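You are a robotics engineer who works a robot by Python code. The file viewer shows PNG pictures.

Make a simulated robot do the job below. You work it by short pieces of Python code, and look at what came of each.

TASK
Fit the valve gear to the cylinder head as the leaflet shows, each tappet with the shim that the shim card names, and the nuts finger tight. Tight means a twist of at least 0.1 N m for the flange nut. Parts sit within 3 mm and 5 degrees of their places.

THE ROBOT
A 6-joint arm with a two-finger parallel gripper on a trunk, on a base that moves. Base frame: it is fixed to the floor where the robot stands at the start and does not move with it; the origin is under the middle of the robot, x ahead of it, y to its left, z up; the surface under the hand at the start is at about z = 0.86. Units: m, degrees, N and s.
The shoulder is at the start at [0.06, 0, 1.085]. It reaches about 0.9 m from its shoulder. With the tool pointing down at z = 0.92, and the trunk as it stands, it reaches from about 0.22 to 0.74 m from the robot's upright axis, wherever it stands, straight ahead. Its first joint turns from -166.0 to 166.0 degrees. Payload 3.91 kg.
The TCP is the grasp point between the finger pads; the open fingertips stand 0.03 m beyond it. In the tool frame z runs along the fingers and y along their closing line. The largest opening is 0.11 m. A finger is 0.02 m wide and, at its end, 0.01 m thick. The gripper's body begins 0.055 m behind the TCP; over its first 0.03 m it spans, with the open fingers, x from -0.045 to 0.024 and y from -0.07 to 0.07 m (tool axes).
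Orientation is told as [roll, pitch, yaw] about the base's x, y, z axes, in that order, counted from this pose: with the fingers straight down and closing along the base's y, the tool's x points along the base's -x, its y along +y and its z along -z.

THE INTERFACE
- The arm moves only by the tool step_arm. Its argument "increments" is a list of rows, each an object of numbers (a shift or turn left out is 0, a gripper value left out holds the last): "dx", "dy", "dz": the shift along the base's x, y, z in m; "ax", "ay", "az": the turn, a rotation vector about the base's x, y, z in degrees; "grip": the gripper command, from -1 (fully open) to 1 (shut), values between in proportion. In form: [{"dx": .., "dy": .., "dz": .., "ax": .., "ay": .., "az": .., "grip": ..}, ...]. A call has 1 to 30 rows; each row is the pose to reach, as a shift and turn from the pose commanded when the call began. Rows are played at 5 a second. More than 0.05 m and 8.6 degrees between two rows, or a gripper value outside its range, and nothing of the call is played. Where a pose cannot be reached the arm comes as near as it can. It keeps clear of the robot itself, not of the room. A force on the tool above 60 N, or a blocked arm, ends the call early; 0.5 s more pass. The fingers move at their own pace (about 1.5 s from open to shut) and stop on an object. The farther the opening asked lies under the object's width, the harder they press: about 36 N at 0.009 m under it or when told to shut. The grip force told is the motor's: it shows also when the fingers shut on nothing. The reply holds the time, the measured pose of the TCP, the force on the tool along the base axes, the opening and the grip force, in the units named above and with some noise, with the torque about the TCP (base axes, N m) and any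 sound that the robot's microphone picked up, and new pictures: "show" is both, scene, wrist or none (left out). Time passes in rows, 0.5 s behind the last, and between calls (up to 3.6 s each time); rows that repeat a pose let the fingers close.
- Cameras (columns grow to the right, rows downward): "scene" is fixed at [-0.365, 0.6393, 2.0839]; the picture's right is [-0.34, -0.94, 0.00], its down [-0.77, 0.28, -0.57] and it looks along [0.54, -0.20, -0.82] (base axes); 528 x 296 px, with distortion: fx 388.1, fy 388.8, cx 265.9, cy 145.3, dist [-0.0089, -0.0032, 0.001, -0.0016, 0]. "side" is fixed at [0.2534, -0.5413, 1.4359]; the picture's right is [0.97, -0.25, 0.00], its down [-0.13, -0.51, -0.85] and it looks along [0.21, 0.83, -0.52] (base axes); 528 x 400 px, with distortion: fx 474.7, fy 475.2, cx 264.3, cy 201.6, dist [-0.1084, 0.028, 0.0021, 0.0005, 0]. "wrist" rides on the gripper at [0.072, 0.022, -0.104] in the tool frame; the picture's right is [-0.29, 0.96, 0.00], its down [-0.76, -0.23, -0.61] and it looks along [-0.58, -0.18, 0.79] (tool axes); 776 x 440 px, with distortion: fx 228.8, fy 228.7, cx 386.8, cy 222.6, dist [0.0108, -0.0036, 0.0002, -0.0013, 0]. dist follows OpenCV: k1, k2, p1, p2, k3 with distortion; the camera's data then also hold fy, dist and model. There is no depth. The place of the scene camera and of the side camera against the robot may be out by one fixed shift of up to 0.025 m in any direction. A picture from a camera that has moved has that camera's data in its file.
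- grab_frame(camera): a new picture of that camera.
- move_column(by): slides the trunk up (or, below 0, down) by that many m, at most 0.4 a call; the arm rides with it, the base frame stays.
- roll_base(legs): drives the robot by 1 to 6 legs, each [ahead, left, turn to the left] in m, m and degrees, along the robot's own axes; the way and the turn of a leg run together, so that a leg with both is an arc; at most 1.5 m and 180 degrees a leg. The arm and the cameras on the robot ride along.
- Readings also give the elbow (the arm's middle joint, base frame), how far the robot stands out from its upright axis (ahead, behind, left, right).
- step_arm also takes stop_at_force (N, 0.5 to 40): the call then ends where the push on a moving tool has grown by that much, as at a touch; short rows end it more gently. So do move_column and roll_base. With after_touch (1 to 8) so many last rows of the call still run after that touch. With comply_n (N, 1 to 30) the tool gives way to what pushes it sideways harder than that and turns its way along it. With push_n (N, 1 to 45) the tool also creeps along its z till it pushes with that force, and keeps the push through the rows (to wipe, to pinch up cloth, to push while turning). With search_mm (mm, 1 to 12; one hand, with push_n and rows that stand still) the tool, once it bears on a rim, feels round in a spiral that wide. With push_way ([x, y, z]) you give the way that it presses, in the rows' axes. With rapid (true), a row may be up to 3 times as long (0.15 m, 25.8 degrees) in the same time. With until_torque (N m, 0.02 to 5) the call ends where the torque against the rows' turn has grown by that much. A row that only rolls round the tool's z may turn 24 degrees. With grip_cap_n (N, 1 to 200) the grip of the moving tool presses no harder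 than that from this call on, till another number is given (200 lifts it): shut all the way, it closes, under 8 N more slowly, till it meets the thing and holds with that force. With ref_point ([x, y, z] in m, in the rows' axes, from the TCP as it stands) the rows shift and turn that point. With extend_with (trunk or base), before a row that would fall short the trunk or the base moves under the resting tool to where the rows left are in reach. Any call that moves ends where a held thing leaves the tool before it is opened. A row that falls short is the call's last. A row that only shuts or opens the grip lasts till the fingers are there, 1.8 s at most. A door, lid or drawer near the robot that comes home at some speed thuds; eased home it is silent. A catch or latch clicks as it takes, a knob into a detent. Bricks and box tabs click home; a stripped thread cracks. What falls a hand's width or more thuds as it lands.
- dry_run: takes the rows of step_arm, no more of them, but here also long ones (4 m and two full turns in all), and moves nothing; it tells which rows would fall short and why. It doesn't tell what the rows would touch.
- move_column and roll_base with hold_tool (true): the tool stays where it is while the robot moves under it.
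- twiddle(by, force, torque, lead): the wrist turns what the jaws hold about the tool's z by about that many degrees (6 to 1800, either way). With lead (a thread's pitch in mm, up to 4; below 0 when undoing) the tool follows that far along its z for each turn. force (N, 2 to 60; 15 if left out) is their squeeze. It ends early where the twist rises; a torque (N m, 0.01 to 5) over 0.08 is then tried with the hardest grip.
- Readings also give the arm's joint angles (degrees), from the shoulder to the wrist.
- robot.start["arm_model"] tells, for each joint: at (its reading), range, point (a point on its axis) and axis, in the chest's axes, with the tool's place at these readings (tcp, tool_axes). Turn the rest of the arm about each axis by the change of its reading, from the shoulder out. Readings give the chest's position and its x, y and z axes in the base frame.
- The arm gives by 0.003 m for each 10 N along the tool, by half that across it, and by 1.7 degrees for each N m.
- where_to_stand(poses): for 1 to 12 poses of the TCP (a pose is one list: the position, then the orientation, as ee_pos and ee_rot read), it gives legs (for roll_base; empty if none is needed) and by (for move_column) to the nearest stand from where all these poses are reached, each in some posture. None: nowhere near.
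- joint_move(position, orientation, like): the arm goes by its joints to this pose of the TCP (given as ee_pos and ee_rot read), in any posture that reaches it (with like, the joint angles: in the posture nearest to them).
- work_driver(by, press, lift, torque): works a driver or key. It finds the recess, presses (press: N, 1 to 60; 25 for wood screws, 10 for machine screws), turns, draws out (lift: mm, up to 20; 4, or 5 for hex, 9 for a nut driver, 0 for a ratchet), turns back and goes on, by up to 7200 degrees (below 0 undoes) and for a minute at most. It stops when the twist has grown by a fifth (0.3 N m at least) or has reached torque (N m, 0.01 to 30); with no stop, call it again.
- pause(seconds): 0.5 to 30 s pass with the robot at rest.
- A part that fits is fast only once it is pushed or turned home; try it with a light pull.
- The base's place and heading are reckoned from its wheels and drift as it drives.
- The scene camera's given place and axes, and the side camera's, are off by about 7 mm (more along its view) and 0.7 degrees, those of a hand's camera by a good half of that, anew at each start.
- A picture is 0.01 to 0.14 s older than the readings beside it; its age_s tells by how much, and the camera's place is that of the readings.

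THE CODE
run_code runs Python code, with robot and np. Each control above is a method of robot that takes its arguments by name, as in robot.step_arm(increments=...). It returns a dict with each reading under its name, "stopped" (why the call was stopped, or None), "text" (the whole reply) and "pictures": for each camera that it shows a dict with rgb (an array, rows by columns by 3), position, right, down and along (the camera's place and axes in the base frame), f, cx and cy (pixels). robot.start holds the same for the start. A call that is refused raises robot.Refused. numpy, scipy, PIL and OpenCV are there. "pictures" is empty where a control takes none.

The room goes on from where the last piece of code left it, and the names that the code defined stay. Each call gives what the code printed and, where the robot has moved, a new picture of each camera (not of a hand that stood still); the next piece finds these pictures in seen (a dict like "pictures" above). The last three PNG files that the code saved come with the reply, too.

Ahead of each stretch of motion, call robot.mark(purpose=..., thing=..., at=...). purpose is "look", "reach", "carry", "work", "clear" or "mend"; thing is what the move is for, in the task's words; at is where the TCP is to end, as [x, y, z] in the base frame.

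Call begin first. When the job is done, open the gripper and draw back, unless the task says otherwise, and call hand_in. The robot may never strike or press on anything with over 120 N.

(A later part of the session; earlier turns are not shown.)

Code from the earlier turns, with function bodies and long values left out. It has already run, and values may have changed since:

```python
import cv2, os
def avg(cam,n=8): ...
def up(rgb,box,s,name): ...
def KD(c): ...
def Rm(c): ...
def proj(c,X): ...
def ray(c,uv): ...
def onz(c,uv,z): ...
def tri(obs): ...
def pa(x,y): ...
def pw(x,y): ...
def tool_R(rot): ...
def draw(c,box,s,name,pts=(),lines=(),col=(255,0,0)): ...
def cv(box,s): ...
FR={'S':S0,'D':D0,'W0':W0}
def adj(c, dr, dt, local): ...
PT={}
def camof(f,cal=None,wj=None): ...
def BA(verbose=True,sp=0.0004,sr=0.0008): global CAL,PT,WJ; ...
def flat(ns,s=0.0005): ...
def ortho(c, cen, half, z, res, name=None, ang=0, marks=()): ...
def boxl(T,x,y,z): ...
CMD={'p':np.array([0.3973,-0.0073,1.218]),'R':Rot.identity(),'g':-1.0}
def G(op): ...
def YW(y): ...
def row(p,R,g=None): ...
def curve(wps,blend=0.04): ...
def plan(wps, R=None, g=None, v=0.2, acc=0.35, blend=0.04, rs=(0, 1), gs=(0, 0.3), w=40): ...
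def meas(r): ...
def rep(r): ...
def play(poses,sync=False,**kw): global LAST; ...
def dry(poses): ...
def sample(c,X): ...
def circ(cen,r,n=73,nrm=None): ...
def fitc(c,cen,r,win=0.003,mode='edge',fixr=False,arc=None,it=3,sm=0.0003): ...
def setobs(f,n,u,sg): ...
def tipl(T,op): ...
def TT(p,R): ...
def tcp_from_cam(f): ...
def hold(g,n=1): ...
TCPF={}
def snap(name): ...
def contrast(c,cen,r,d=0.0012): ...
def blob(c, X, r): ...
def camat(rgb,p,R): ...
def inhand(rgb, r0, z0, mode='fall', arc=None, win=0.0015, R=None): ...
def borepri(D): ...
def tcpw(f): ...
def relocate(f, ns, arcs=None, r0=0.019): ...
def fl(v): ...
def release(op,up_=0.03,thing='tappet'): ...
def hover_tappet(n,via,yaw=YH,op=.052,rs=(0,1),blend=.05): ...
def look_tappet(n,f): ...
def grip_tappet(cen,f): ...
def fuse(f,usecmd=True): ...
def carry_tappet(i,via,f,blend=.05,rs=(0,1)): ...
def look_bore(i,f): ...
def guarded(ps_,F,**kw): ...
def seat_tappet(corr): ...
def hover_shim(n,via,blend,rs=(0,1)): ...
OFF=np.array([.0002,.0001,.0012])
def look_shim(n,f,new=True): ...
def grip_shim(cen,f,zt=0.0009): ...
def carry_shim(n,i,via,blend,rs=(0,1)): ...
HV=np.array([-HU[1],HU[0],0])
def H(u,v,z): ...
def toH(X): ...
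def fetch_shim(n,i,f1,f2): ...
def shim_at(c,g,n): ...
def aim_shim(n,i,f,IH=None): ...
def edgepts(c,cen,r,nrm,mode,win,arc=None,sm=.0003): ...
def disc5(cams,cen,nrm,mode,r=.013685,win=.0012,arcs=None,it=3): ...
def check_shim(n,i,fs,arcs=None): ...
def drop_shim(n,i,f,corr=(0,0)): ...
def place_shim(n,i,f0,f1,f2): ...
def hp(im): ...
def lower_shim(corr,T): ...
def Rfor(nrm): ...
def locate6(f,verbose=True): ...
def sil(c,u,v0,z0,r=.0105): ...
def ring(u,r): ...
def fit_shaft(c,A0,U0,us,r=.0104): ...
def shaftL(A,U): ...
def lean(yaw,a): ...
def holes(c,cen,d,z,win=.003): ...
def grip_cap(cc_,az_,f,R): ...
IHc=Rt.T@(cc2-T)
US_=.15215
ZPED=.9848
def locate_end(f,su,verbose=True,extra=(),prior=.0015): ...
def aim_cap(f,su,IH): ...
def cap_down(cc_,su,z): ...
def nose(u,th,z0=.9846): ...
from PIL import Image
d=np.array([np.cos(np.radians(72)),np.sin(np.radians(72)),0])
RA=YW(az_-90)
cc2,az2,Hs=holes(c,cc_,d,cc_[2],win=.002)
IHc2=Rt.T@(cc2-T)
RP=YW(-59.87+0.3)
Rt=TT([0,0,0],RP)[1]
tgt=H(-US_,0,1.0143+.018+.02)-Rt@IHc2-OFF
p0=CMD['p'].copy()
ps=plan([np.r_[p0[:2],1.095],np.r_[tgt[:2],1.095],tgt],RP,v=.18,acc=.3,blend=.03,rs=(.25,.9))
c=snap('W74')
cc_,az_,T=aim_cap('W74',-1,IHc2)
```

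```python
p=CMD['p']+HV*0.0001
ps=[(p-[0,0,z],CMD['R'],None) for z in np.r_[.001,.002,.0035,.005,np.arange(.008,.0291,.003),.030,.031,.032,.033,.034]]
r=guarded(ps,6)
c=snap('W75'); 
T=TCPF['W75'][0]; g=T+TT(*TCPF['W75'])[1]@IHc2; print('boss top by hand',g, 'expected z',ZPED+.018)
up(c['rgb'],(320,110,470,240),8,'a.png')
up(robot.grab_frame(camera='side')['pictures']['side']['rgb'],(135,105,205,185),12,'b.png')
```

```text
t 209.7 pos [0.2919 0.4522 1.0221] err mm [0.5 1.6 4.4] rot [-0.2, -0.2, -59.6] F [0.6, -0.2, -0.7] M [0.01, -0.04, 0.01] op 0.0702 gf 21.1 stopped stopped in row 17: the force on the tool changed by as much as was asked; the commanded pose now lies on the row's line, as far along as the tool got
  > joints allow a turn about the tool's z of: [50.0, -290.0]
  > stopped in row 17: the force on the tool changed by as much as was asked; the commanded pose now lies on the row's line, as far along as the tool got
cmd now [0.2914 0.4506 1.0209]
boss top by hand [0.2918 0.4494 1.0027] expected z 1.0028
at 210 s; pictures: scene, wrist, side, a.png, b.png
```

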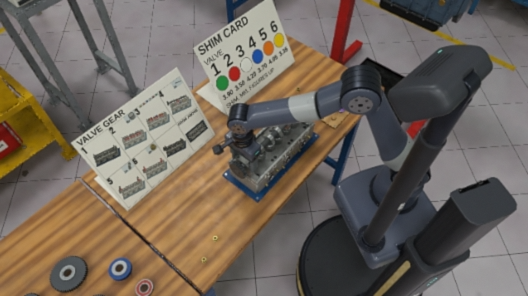

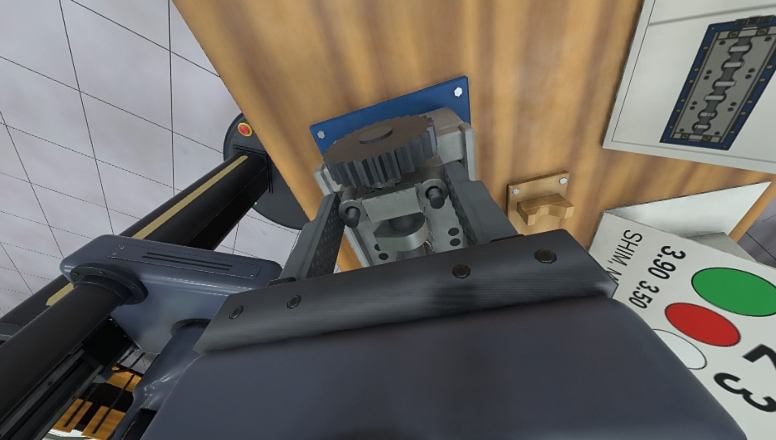

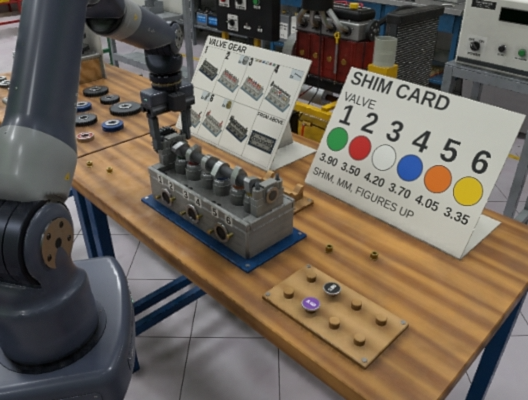

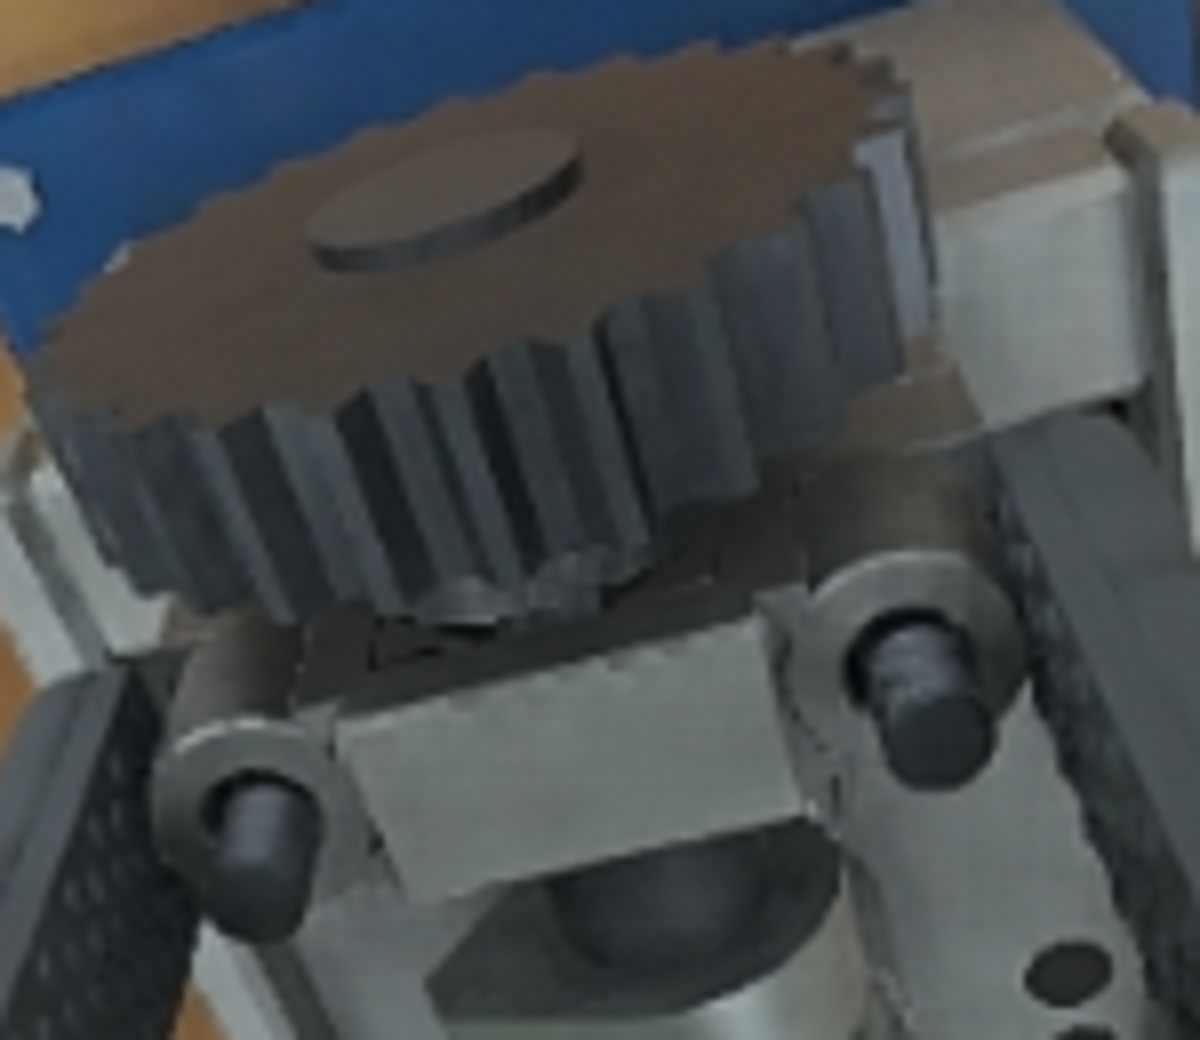

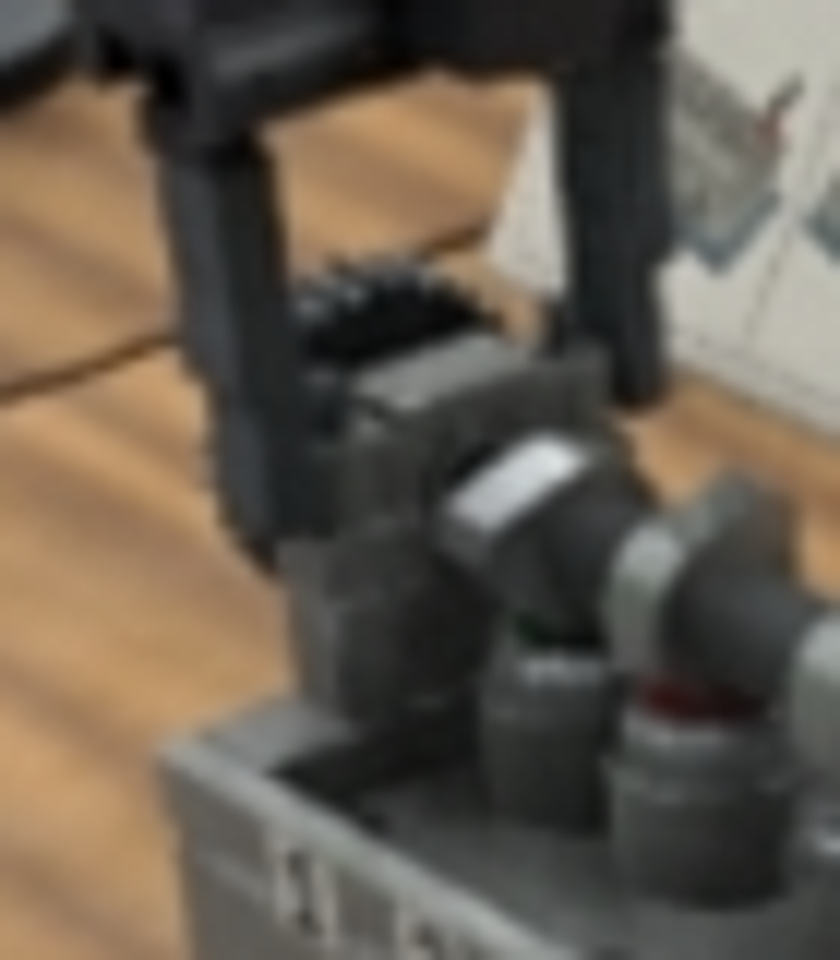

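```python
def hexpts(cen,af,ph):
    t=np.radians(ph+30+60*np.arange(7)); return np.array(cen)+np.c_[np.cos(t),np.sin(t),0*t]*af/np.sqrt(3)
def fithex(c,cen,af=.013,verbose=True):
    # ph = azimuth of a flat's normal
    h,r_,e=fitc(c,cen,.0042,win=.003,mode='rise',it=4,sm=.0002)
    def score(x):
        s=0; ph=x[2]
        t=np.radians(ph+60*np.arange(6)); N=np.c_[np.cos(t),np.sin(t),0*t]; Tn=np.c_[-np.sin(t),np.cos(t),0*t]
        Q=h+np.r_[x[:2]*1e-3,0]+N[:,None]*x[3]*.5e-3+Tn[:,None]*np.linspace(-.003,.003,13)[None,:,None]
        return -(sample(c,Q-N[:,None]*.0004)[...,1]-sample(c,Q+N[:,None]*.0004)[...,1]).mean()
    from scipy.optimize import minimize
    ph=min(np.arange(0,60,3.),key=lambda p:score(np.array([0,0,p,af*1e3])))
    x0=np.array([0,0,ph,af*1e3]); s=minimize(score,x0,method='Nelder-Mead',options=dict(initial_simplex=x0+np.r_[[np.zeros(4)],np.diag([.3,.3,3,.3])],xatol=.01,fatol=.01))
    if verbose: print('  hole',h.round(5),'r %.2f e %.2f'%(r_*1e3,e*1e3),'hex off',s.x[:2].round(2),'ph %.1f af %.2f score %.0f'%(s.x[2]%60,s.x[3],-s.fun))
    return h,s.x[2]%60,s.x[3]*1e-3,r_
views={}
for n in ['nutA','nutB','nutC','nutD']:
    L=[]
    for f in FR:
        try: cc=camof(f)
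        except Exception: continue
        uv=proj(cc,PT[n]); dist=(PT[n]-cc['position'])@cc['along']
        if 15<uv[0]<760 and 15<uv[1]<(230 if 190<uv[0]<640 else 400) and 0<dist<.2: L.append((round(dist,3),f,uv.round()))
    L.sort(key=lambda a:a[0]); views[n]=L; print(n,[(a[0],a[1],tuple(a[2].tolist())) for a in L[:12]])
tiles=[]
for n in views:
    rowi=[]
    for dist,f,uv in views[n][:6]:
        cc=camof(f); x,y=int(uv[0]),int(uv[1]); im=np.pad(cc['rgb'],((40,40),(40,40),(0,0)))[y+15:y+65,x+15:x+65]
        rowi.append(cv2.resize(im,(250,250),interpolation=cv2.INTER_CUBIC))
    while len(rowi)<6: rowi.append(np.zeros((250,250,3),np.uint8))
    tiles.append(np.hstack(rowi))
Image.fromarray(np.vstack(tiles)).save('a.png')
```

```text
nutA [(np.float64(0.157), 'W13', (285.0, 185.0)), (np.float64(0.166), 'W22', (570.0, 208.0)), (np.float64(0.175), 'W12', (298.0, 171.0)), (np.float64(0.185), 'W21', (551.0, 193.0)), (np.float64(0.186), 'W69', (256.0, 30.0)), (np.float64(0.186), 'W70', (256.0, 30.0))]
nutB [(np.float64(0.087), 'W39', (280.0, 80.0)), (np.float64(0.089), 'W17', (247.0, 31.0)), (np.float64(0.12), 'W13', (124.0, 81.0)), (np.float64(0.13), 'W22', (504.0, 119.0)), (np.float64(0.138), 'W12', (162.0, 77.0)), (np.float64(0.148), 'W21', (489.0, 112.0)), (np.float64(0.171), 'W16', (273.0, 214.0)), (np.float64(0.178), 'W47', (196.0, 181.0)), (np.float64(0.188), 'W34', (135.0, 200.0)), (np.float64(0.189), 'W15', (285.0, 198.0))]
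nutC [(np.float64(0.109), 'W66', (513.0, 94.0)), (np.float64(0.126), 'W65', (495.0, 78.0)), (np.float64(0.131), 'W71', (386.0, 18.0))]
nutD [(np.float64(0.164), 'W66', (485.0, 209.0)), (np.float64(0.182), 'W65', (475.0, 187.0))]
at 210 s; pictures: a.png
```

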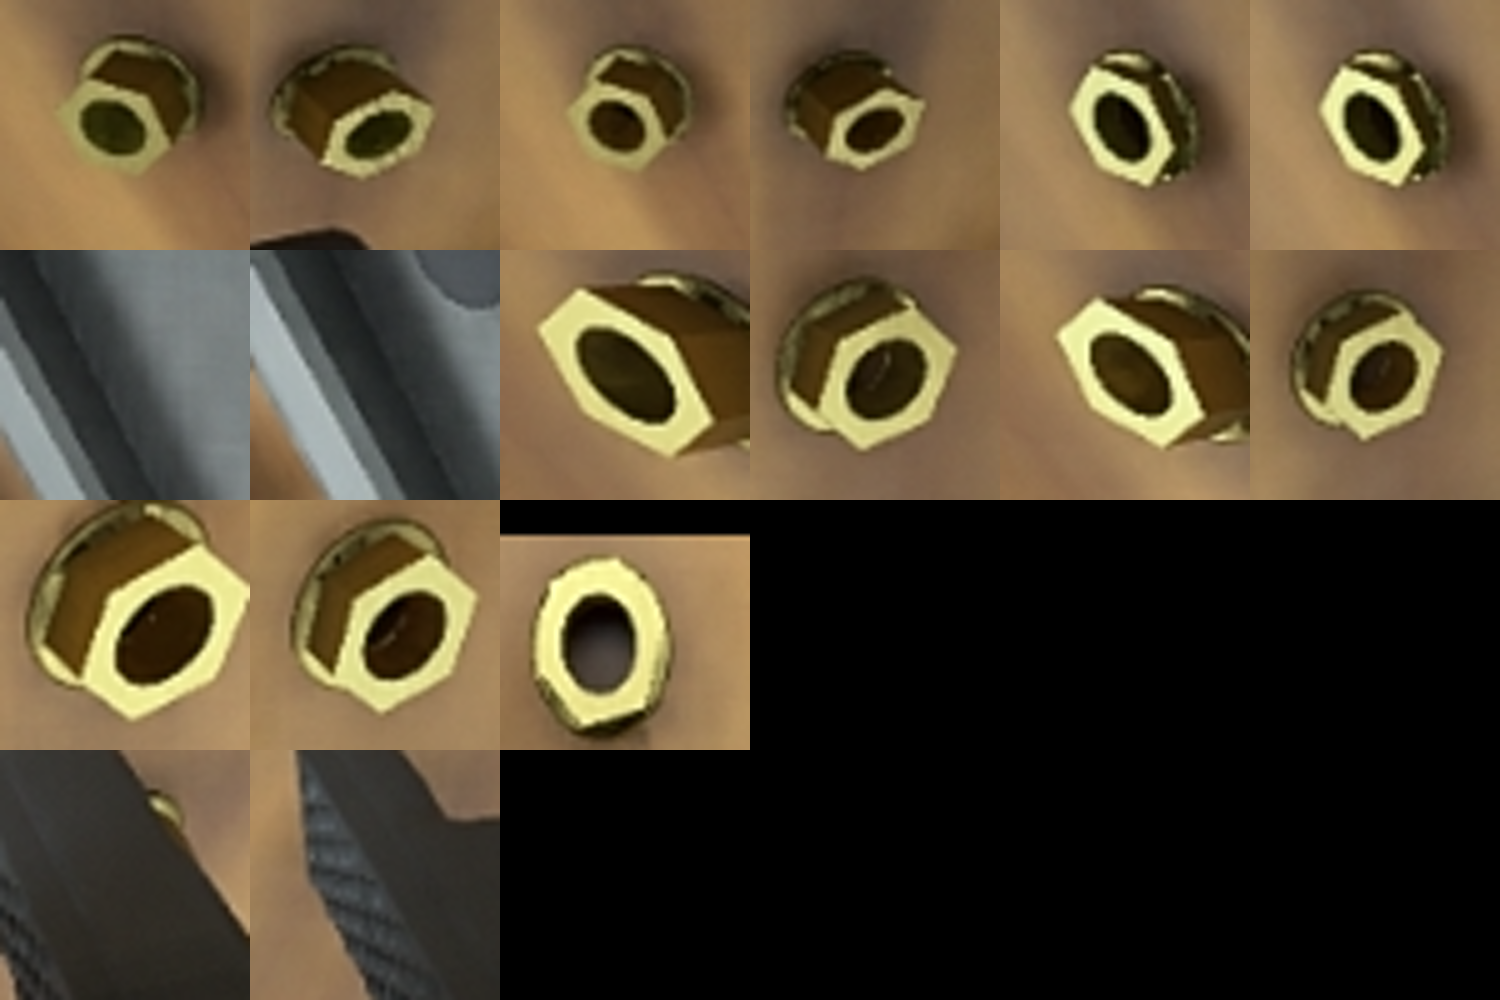

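```python
res_={}
for n,fs in [('nutA',['W13','W22','W12','W70']),('nutB',['W13','W22','W12','W21']),('nutC',['W66','W65','W71'])]:
    print(n)
    for f in fs:
        cc=camof(f); print(f,end=''); res_[n,f]=fithex(cc,np.r_[PT[n][:2],.8685])
def nutlines(h,ph,af=.013,hh=.012,fl_=.002,rf=.0085):
    return [hexpts(h,af,ph),hexpts(h-[0,0,hh-fl_],af,ph),circ(h-[0,0,hh],rf),circ(h-[0,0,hh-fl_],rf)]
for k,(n,f) in enumerate([('nutB','W13'),('nutC','W66')]):
    cc=camof(f); h,ph,af,r_=res_[n,f]; uv=proj(cc,h-[0,0,.006]).astype(int)
    draw(cc,(uv[0]-40,uv[1]-32,uv[0]+40,uv[1]+32),14,'ab'[k]+'.png',[],nutlines(h,ph,af))
# nut D from far views
for f in FR:
    try: cc=camof(f)
    except Exception: continue
    uv=proj(cc,PT['nutD']); dist=(PT['nutD']-cc['position'])@cc['along']
    if 15<uv[0]<760 and 15<uv[1]<420 and dist>0: print(f,round(dist,3),uv.round(),end='; ')
```

```text
nutA
W13  hole [0.5607 0.1484 0.8685] r 4.31 e 0.05 hex off [-0.16 -0.05] ph 24.6 af 12.93 score 37
W22  hole [0.5588 0.149  0.8685] r 4.35 e 0.10 hex off [0.07 0.08] ph 22.9 af 13.24 score 61
W12  hole [0.5605 0.1479 0.8685] r 4.22 e 0.09 hex off [-0.08  0.02] ph 25.1 af 12.99 score 43
W70  hole [0.56   0.1482 0.8685] r 4.25 e 0.10 hex off [ 0.01 -0.05] ph 23.7 af 13.18 score 107
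nutB
W13  hole [0.638  0.1046 0.8685] r 4.30 e 0.05 hex off [-0.03 -0.03] ph 9.0 af 13.10 score 108
W22  hole [0.6369 0.1047 0.8685] r 4.33 e 0.05 hex off [0.02 0.04] ph 9.9 af 13.23 score 92
W12  hole [0.6374 0.1042 0.8685] r 4.25 e 0.05 hex off [-0.08  0.  ] ph 7.9 af 13.08 score 113
W21  hole [0.6372 0.1046 0.8685] r 4.28 e 0.05 hex off [ 0.03 -0.02] ph 9.8 af 13.14 score 87
nutC
W66  hole [0.1235 0.61   0.8685] r 4.38 e 0.05 hex off [ 0.02 -0.01] ph 39.2 af 13.35 score 114
W65  hole [0.1238 0.6104 0.8685] r 4.35 e 0.05 hex off [0.02 0.04] ph 39.5 af 13.34 score 100
W71  hole [0.1267 0.6082 0.8685] r 4.35 e 0.05 hex off [-0.05  0.18] ph 38.6 af 13.51 score 101
S 1.219 [203. 259.]; D 1.262 [ 89. 162.]; W1 0.723 [516. 400.]; Dn 1.262 [ 89. 162.]; W6 0.466 [476. 275.]; W7 0.418 [485. 302.]; W8 0.401 [489. 311.]; Dn2 1.262 [ 89. 162.]; W9 0.293 [427. 314.]; W10 0.275 [430. 331.]; W11 0.442 [487. 313.]; W12 0.545 [509. 413.]; W14 0.473 [487. 327.]; W17 0.496 [488. 337.]; W20 0.528 [488. 347.]; W21 0.558 [588. 414.]; W23 0.552 [489. 355.]; W26 0.416 [486. 302.]; W27 0.409 [488. 307.]; W28 0.407 [488. 308.]; W29 0.408 [488. 308.]; W31 0.44 [487. 314.]; W32 0.434 [488. 319.]; W33 0.434 [488. 320.]; W35 0.47 [488. 328.]; W36 0.464 [490. 333.]; W37 0.463 [489. 334.]; W39 0.495 [488. 337.]; W40 0.488 [490. 341.]; W41 0.488 [490. 342.]; W44 0.526 [489. 348.]; W45 0.518 [490. 352.]; W46 0.517 [490. 353.]; W48 0.549 [489. 356.]; W49 0.542 [491. 360.]; W50 0.541 [491. 361.]; W51 0.458 [571. 336.]; W52 0.4 [599. 381.]; W53 0.4 [599. 381.]; W54 0.411 [594. 372.]; Sn 1.219 [203. 259.]; W55 0.409 [596. 381.]; W56 0.404 [599. 384.]; W57 0.372 [612. 385.]; W58 0.37 [613. 387.]; W59 0.373 [611. 385.]; W60 0.39 [602. 371.]; W61 0.478 [483. 315.]; W62 0.458 [487. 327.]; W63 0.459 [487. 325.];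 W64 0.298 [443. 158.]; W65 0.182 [475. 187.]; W66 0.164 [485. 209.]; W67 0.673 [471. 299.]; W68 0.667 [472. 301.]; W69 0.647 [475. 312.]; W70 0.647 [475. 312.];
at 210 s; pictures: a.png, b.png
```

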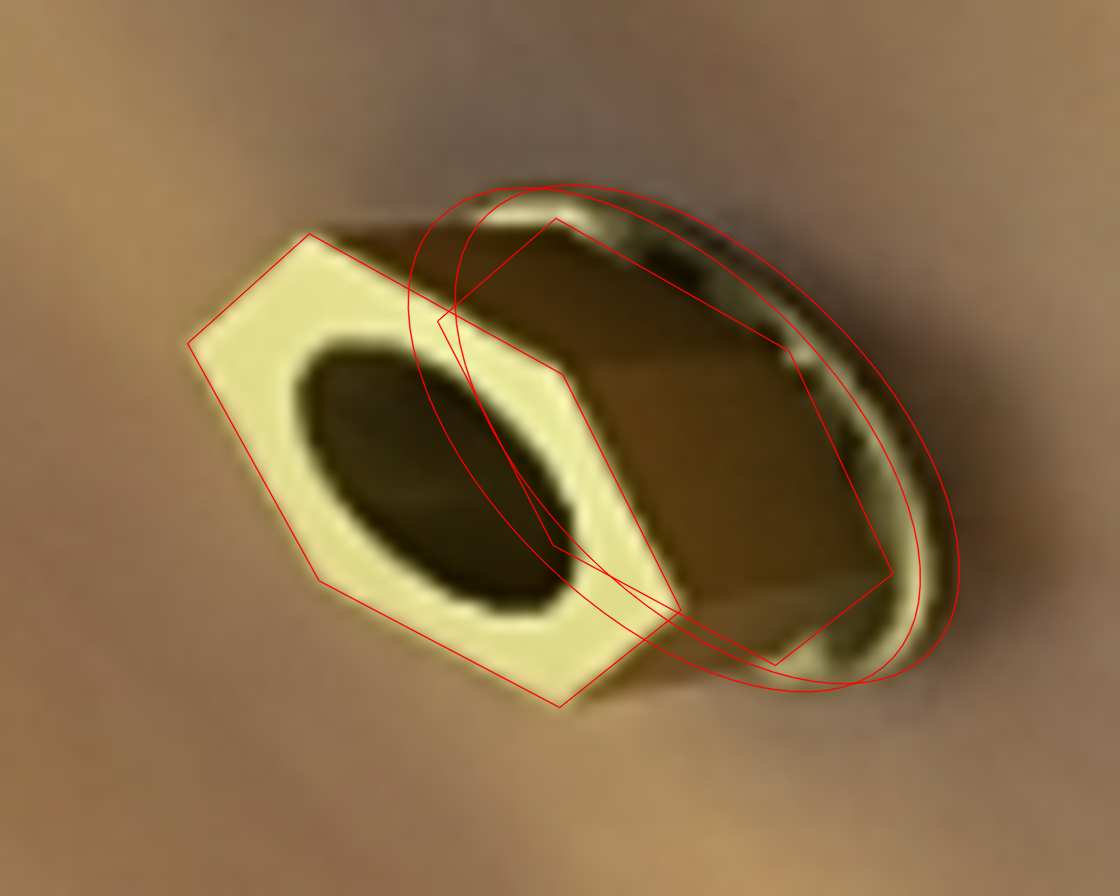

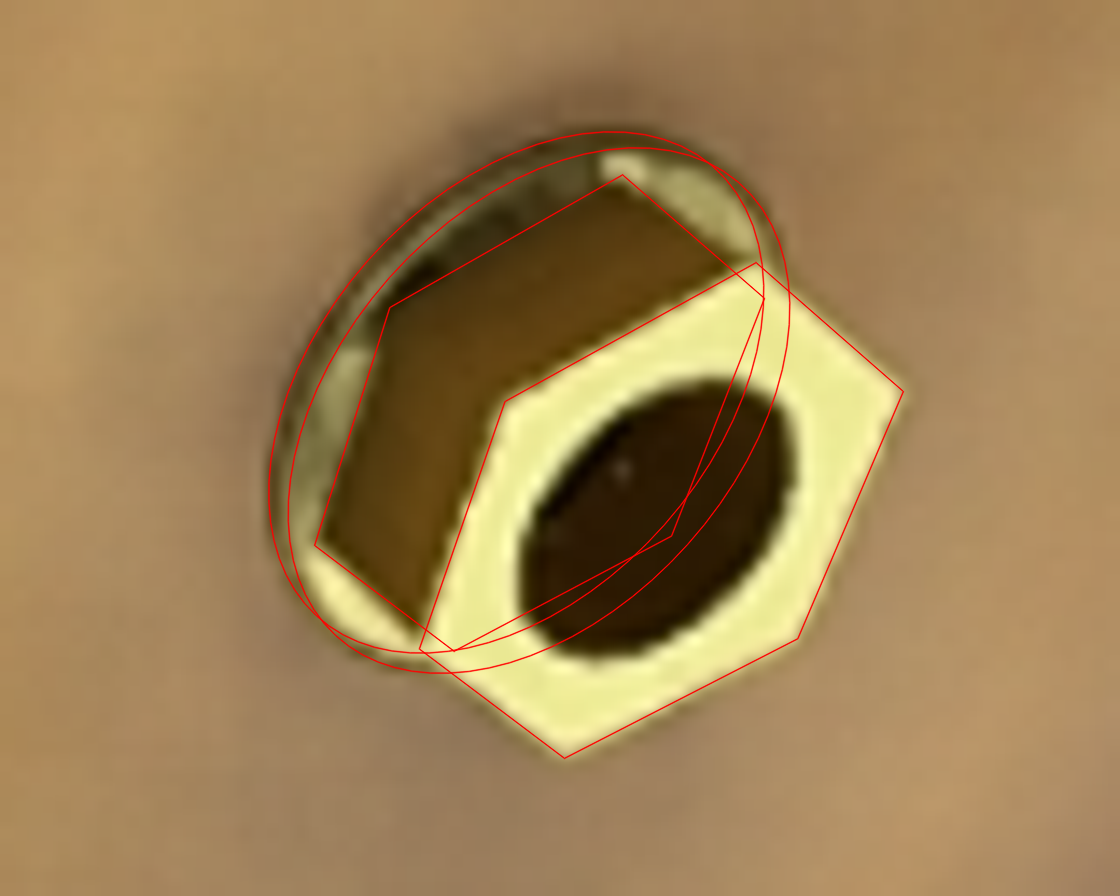

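```python
c=camof('W72'); uvs=np.array([(378,725),(680,648),(722,788),(428,857)])/6+[300,80]-.5
for dz in(0,.002,.003,.004,.005):
    Q=np.array([onz(c,u,cc2[2]+dz) for u in uvs]); print(dz,((Q.mean(0)-cc2)*1e3).round(2),np.linalg.norm(Q[1]-Q[0]).round(4),np.linalg.norm(Q[2]-Q[1]).round(4))
for k,f in enumerate(['W73','W74']):
    c,T=locate_end(f,-1,False)
    t=np.radians(np.arange(0,181,3.))
    L=[np.array([H(u,.034*np.cos(a),.9846+.034*np.sin(a)) for a in t]) for u in(-.176,-.188)]
    draw(c,(320,90,450,200),9,'ab'[k]+'.png',[],L)
cc=camof('W64'); uv=proj(cc,PT['nutD']).astype(int); up(cc['rgb'],(uv[0]-20,uv[1]-20,uv[0]+20,uv[1]+20),16,'c.png'); print(fithex(cc,np.r_[PT['nutD'][:2],.8685]))
```

```text
0 [ 1.86 -1.42  0.  ] 0.0323 0.0179
0.002 [ 0.76 -0.7   2.  ] 0.0317 0.0177
0.003 [ 0.21 -0.33  3.  ] 0.0315 0.0175
0.004 [-0.34  0.03  4.  ] 0.0312 0.0174
0.005 [-0.89  0.4   5.  ] 0.0309 0.0172
  hole [0.071  0.6625 0.8685] r 4.08 e 0.07 hex off [ 0.08 -0.31] ph 37.9 af 13.04 score 60
(array([0.071 , 0.6625, 0.8685]), np.float64(37.94927053342869), np.float64(0.01304382748616171), np.float64(0.004079633248801032))
at 210 s; pictures: a.png, b.png, c.png
```

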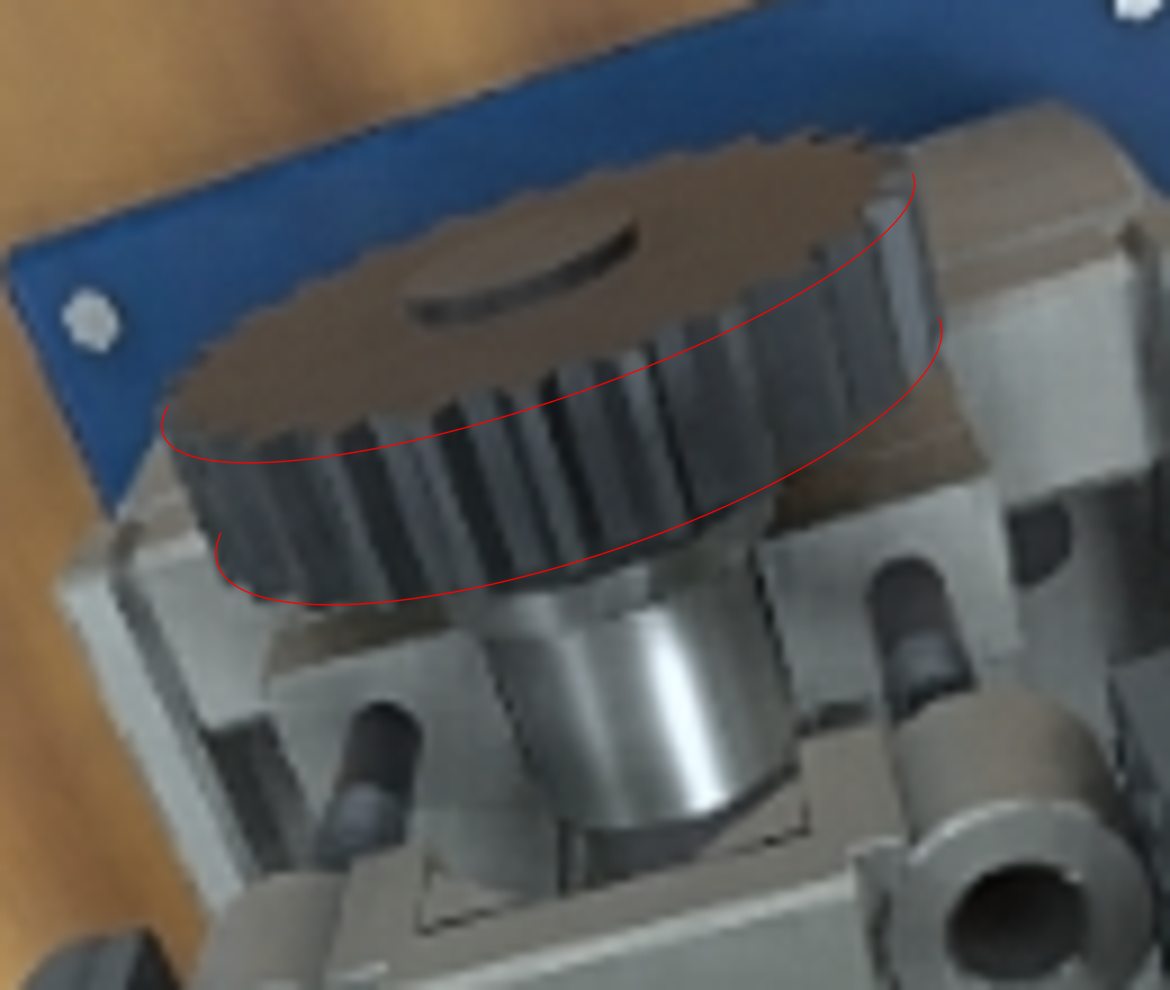

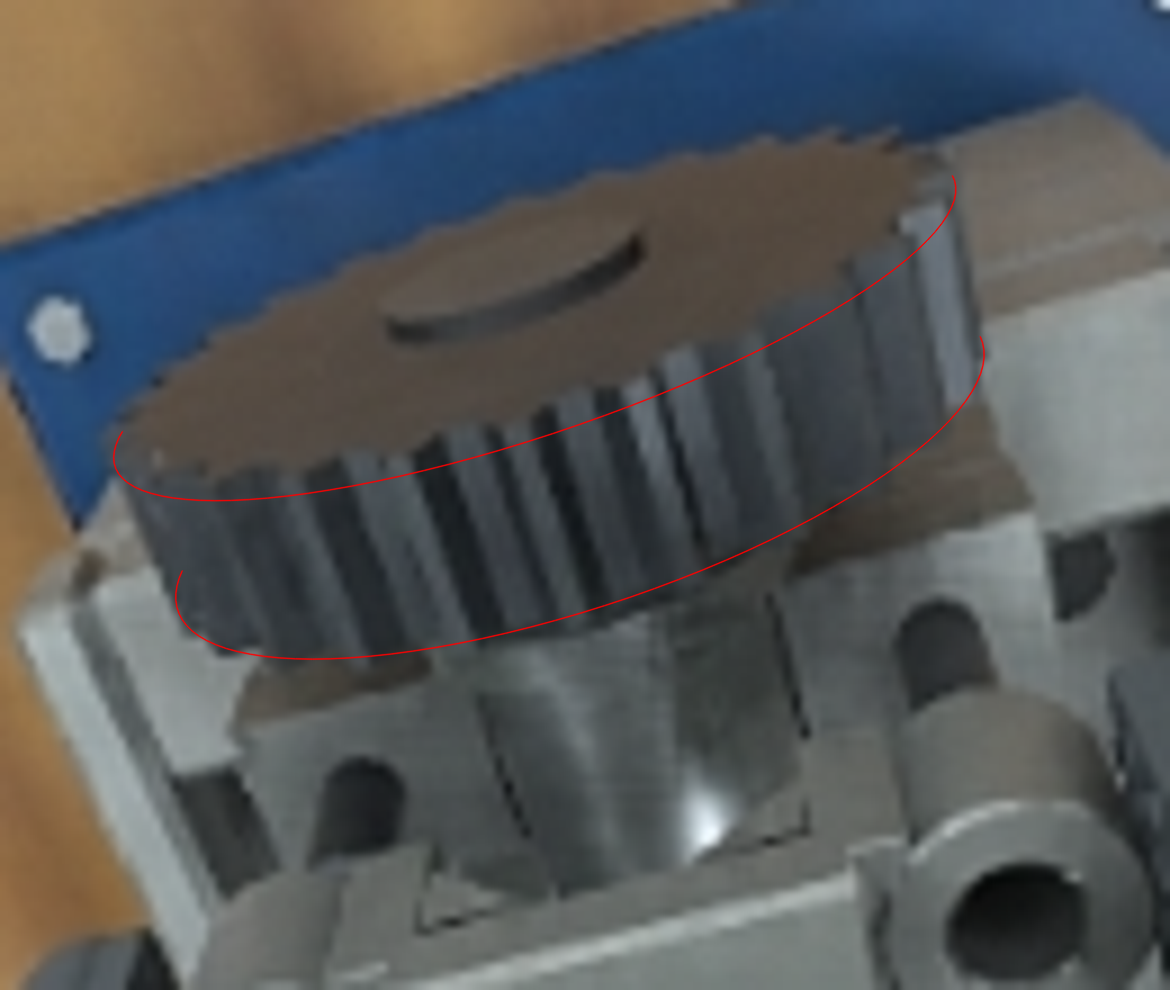

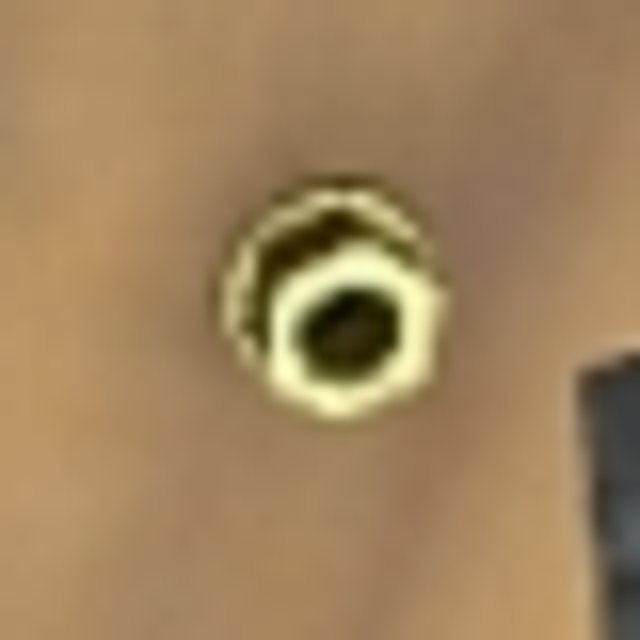

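```python
NUT={'A':(np.array([0.5598,0.1484,.8685]),24.),'B':(np.array([0.6374,0.1045,.8685]),9.2),'C':(np.array([0.1253,0.609,.8685]),39.),'D':(np.array([0.0715,0.6622,.8685]),38.)}
AX=np.array([-.0013,-.0003])   # true roll axis in my tool frame
p0=CMD['p'].copy()
hov=NUT['C'][0]+[0,0,.0555]; RN=YW(9)
robot.mark(purpose='clear',thing='cap at the gear end',at=fl(p0+[0,0,.06]))
play(hold(G(.083),1))
ps=plan([np.r_[p0[:2],1.09],[0.19,0.55,1.085],np.r_[hov[:2],1.0],hov],RN,G(.03),v=.22,blend=.03,rs=(.2,.85),gs=(.2,.7)); dry(ps)
robot.mark(purpose='reach',thing='first flange nut',at=fl(hov-[0,0,.031]))
play(ps+[(hov,RN,None)])
c=snap('W76'); h,ph,af,r_=fithex(c,NUT['C'][0])
uv=proj(c,h).astype(int); draw(c,(uv[0]-60,uv[1]-40,uv[0]+60,uv[1]+80),9,'a.png',[],nutlines(h,ph,af))
```

```text
t 210.2 pos [0.291  0.451  1.0229] err mm [-0.4  0.4  2. ] rot [-0.2, -0.3, -59.6] F [0.1, 0.6, 0.2] M [-0.01, 0.01, 0.02] op 0.0832 gf 0.1 stopped None
  > mean force: [-0.08, 0.02, -0.43]
  > joints allow a turn about the tool's z of: [50.0, -290.0]
every row is in reach
t 213.8 pos [0.1251 0.61   0.925 ] err mm [-0.2  1.   1. ] rot [-0.2, 0.1, 8.8] F [0.6, 0.2, -0.6] M [0.01, 0.02, -0.03] op 0.0301 gf 0.2 stopped None
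  > joints allow a turn about the tool's z of: [90.0, -240.0]
  hole [0.1286 0.6078 0.8685] r 4.28 e 0.05 hex off [-0.04  0.03] ph 39.5 af 13.16 score 90
at 214 s; pictures: scene, wrist, side, a.png
```

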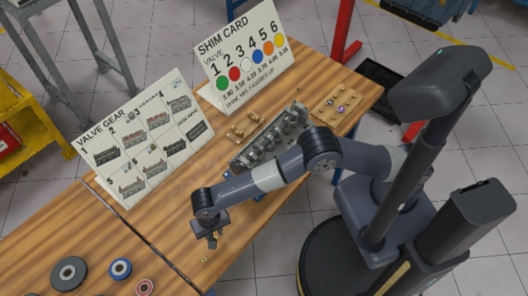

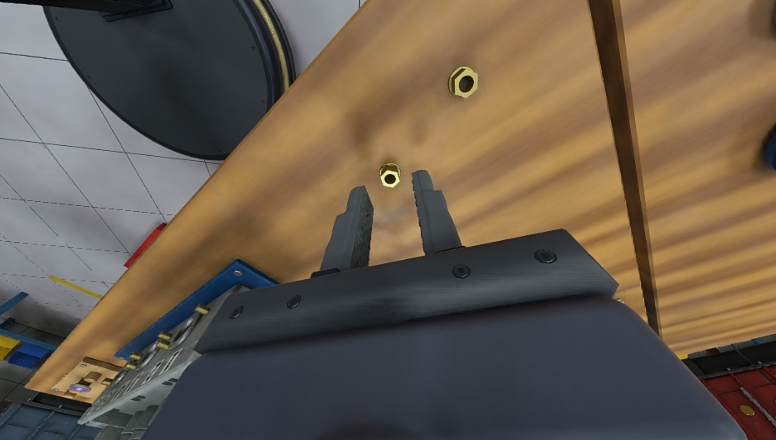

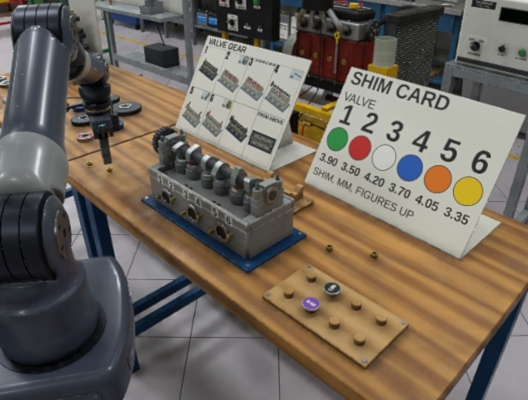

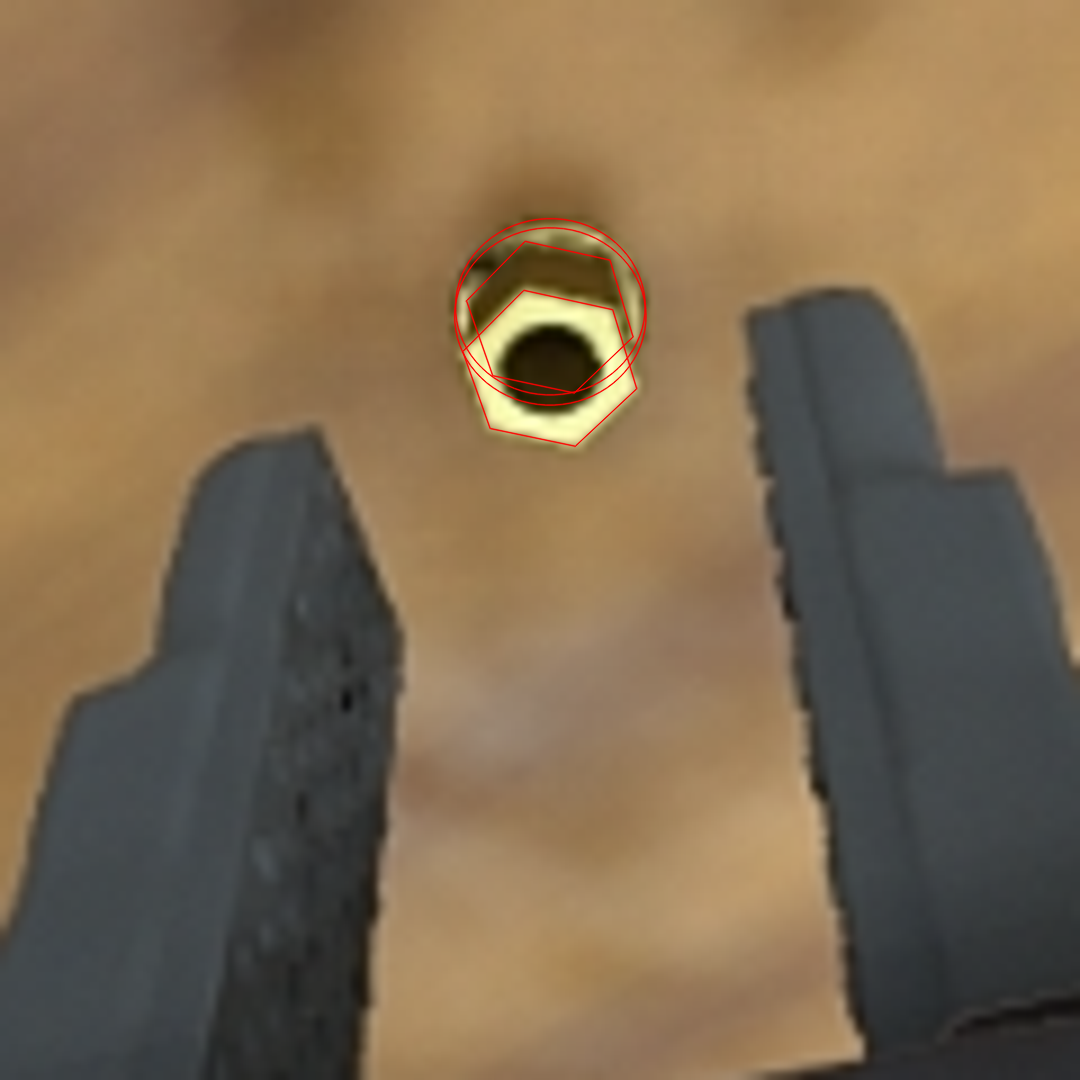

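```python
res_['nutC','W76']=(h,ph,af,r_)
res_['nutD','W76']=fithex(c,NUT['D'][0])
cc=camof('W64'); res_['nutD','W64']=fithex(cc,NUT['D'][0])
def trix(keys,ex):
    A=np.zeros((3,3)); b=np.zeros(3); rays=[]
    for n,f in keys:
        cc=camof(f); Rt=TT(*TCPF[f])[1]; o=cc['position']+Rt@np.r_[ex,0]; d_=res_[n,f][0]-cc['position']; d_/=np.linalg.norm(d_)
        P=np.eye(3)-np.outer(d_,d_); A+=P; b+=P@o; rays.append((o,P))
    X=np.linalg.solve(A,b); return X,[(P@(X-o)*1e3).round(1) for o,P in rays]
for ex in([0,0],[.0013,.0003],[.002,.0003]):
    print(ex,trix([('nutC',f) for f in['W65','W66','W71','W76']],ex)); print('   ',trix([('nutD',f) for f in['W64','W76']],ex))
for f in['W64','W65','W66','W71','W76']: print(f,TCPF[f][0],TCPF[f][1].as_euler('xyz',degrees=True).round(1))
# finger pad's lower edge in my tool frame
T,Rt=TT(*TCPF['W76']); uv0=proj(c,h).astype(int)
for px in[(315,428),(402,635),(748,315)]:
    u=(np.array(px)+.5)/9-.5+[uv0[0]-60,uv0[1]-40]
    for zt in(.030,.032):
        X=onz(c,u,T[2]-zt); print(px,zt,(Rt.T@(X-T)*1e3).round(1))
```

```text
hole [0.0728 0.6607 0.8685] r 4.34 e 0.05 hex off [-0.04 -0.  ] ph 33.5 af 13.26 score 73
  hole [0.071  0.6625 0.8685] r 4.08 e 0.09 hex off [ 0.08 -0.31] ph 38.0 af 13.04 score 60
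[0, 0] (array([0.1265, 0.6094, 0.8728]), [array([ 0.3, -1.4, -0. ]), array([ 0.1, -1.1,  0. ]), array([-0.5,  1.2,  0. ]), array([ 0.1,  1.3, -0.1])])
    (array([0.0723, 0.6611, 0.871 ]), [array([ 0.2, -1. , -0.2]), array([-0.2,  1. ,  0.2])])
[0.0013, 0.0003] (array([0.1259, 0.609 , 0.8707]), [array([-0.1, -0.7,  0.1]), array([-0. , -0.3,  0.1]), array([ 0.3,  0.1, -0. ]), array([-0.2,  0.9, -0.1])])
    (array([0.0716, 0.6613, 0.8677]), [array([ 0. , -0.3, -0.1]), array([-0. ,  0.3,  0.1])])
[0.002, 0.0003] (array([0.1256, 0.6087, 0.8695]), [array([-0.3, -0.4,  0.2]), array([-0.1, -0. ,  0.1]), array([ 0.7, -0.4, -0.1]), array([-0.3,  0.8, -0.2])])
    (array([0.0712, 0.6615, 0.8657]), [array([ 0. , -0.1, -0. ]), array([-0. ,  0.1,  0. ])])
W64 [0.1504 0.673  1.0531] [  0.1   0.  141.8]
W65 [0.1392 0.6909 0.9212] [ -0.1 -10.  145.1]
W66 [0.1386 0.6905 0.8958] [ -0.  -10.  145.1]
W71 [0.2024 0.5641 0.9407] [ -0.   -0.1 -18.1]
W76 [0.1252 0.6093 0.9251] [-0.1  0.1  8.9]
(315, 428) 0.03 [  9.8 -15.8  30. ]
(315, 428) 0.032 [  8.9 -16.3  32.1]
(402, 635) 0.03 [ -9.  -15.5  30. ]
(402, 635) 0.032 [-10.2 -16.   32. ]
(748, 315) 0.03 [ 9.7 16.2 30. ]
(748, 315) 0.032 [ 8.7 16.2 32. ]
at 214 s; pictures: none, as the robot has not moved
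```

```python
ZT=.033; GD=.006
def nut_down(h,ph,f):
    yaw0=CMD['R'].as_euler('xyz',degrees=True)[2]; yaw=yaw0+((ph-90-yaw0+30)%60-30); R=YW(yaw); Rt=TT([0,0,0],R)[1]
    tgt=CMD['p']+(h-Rt@np.r_[AX,ZT-GD]-TCPF[f][0])
    return play(plan([tgt+[0,0,.012],tgt],R,G(.021),v=.06,acc=.15,blend=.008,rs=(0,.5),gs=(0,.8))+[(tgt,R,None)])
h=onz(c,proj(c,h),.8693); nut_down(h,ph,'W76')
c=snap('W77'); T,Rt=TT(*TCPF['W77']); h2,ph2,af,r_=fithex(c,h); print('in hand',Rt.T@(h2-T)*1e3)
uv=proj(c,h2).astype(int); draw(c,(uv[0]-50,uv[1]-45,uv[0]+50,uv[1]+45),11,'a.png',[],nutlines(h2,ph2,af))
```

```text
t 215.4 pos [0.1262 0.6087 0.897 ] err mm [-0.8  1.   1.8] rot [-0.2, 0.0, 9.6] F [-0.3, 0.5, 0.9] M [0.0, 0.0, 0.0] op 0.0208 gf 0.0 stopped None
  > joints allow a turn about the tool's z of: [90.0, -240.0]
  hole [0.1276 0.6086 0.8693] r 4.20 e 0.05 hex off [ 0.02 -0.  ] ph 38.9 af 13.15 score 109
in hand [-0.9501  0.7329 27.1577]
at 215 s; pictures: scene, wrist, side, a.png
```

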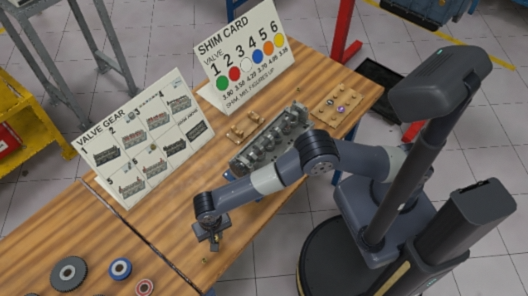

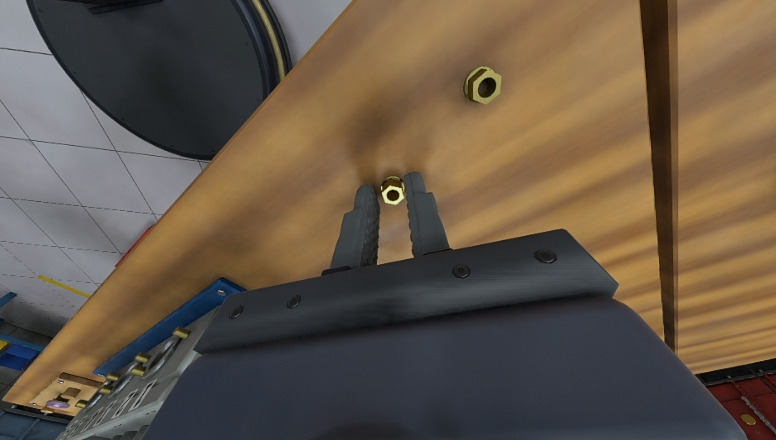

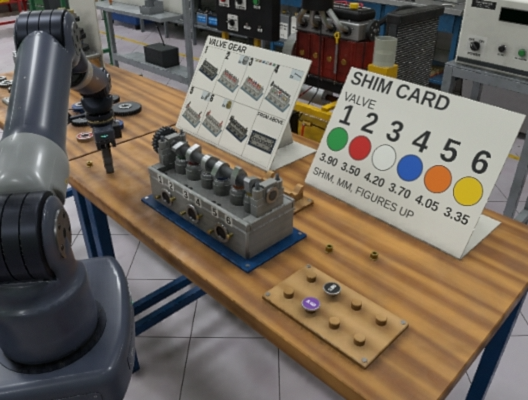

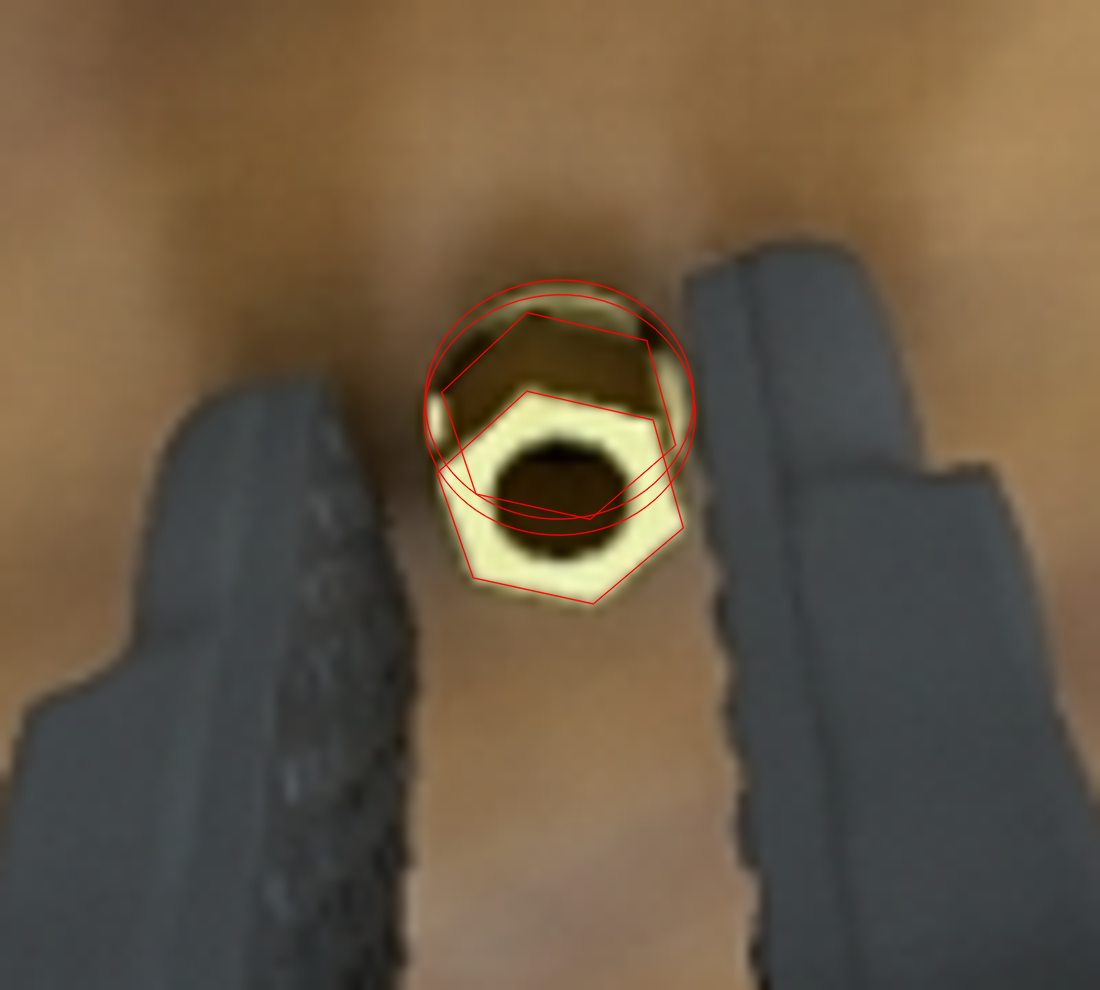

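```python
play(hold(G(.007),1))
c=snap('W78'); T,Rt=TT(*TCPF['W78']); h2,ph2,af,r_=fithex(c,h2); IHn=Rt.T@(h2-T); print('in hand',IHn*1e3)
uv=proj(c,h2).astype(int); draw(c,(uv[0]-50,uv[1]-45,uv[0]+50,uv[1]+45),11,'a.png',[],nutlines(h2,ph2,af))
res_['nutD','W78']=fithex(c,np.array([0.0725,0.661,.8693]))
```

```text
t 216.3 pos [0.1268 0.6086 0.8958] err mm [-0.2  0.9  0.6] rot [-0.2, 0.0, 9.6] F [0.1, 0.3, 0.0] M [-0.01, 0.02, 0.02] op 0.0124 gf 19.6 stopped None
  > mean force: [-0.22, -0.14, 0.04]
  > joints allow a turn about the tool's z of: [90.0, -240.0]
  hole [0.1277 0.608  0.8693] r 4.25 e 0.08 hex off [0.04 0.1 ] ph 38.0 af 13.16 score 71
in hand [-0.7631 -0.2413 26.937 ]
  hole [0.0722 0.6604 0.8693] r 4.34 e 0.05 hex off [-0.05 -0.04] ph 33.8 af 13.14 score 68
at 216 s; pictures: scene, wrist, side, a.png
```

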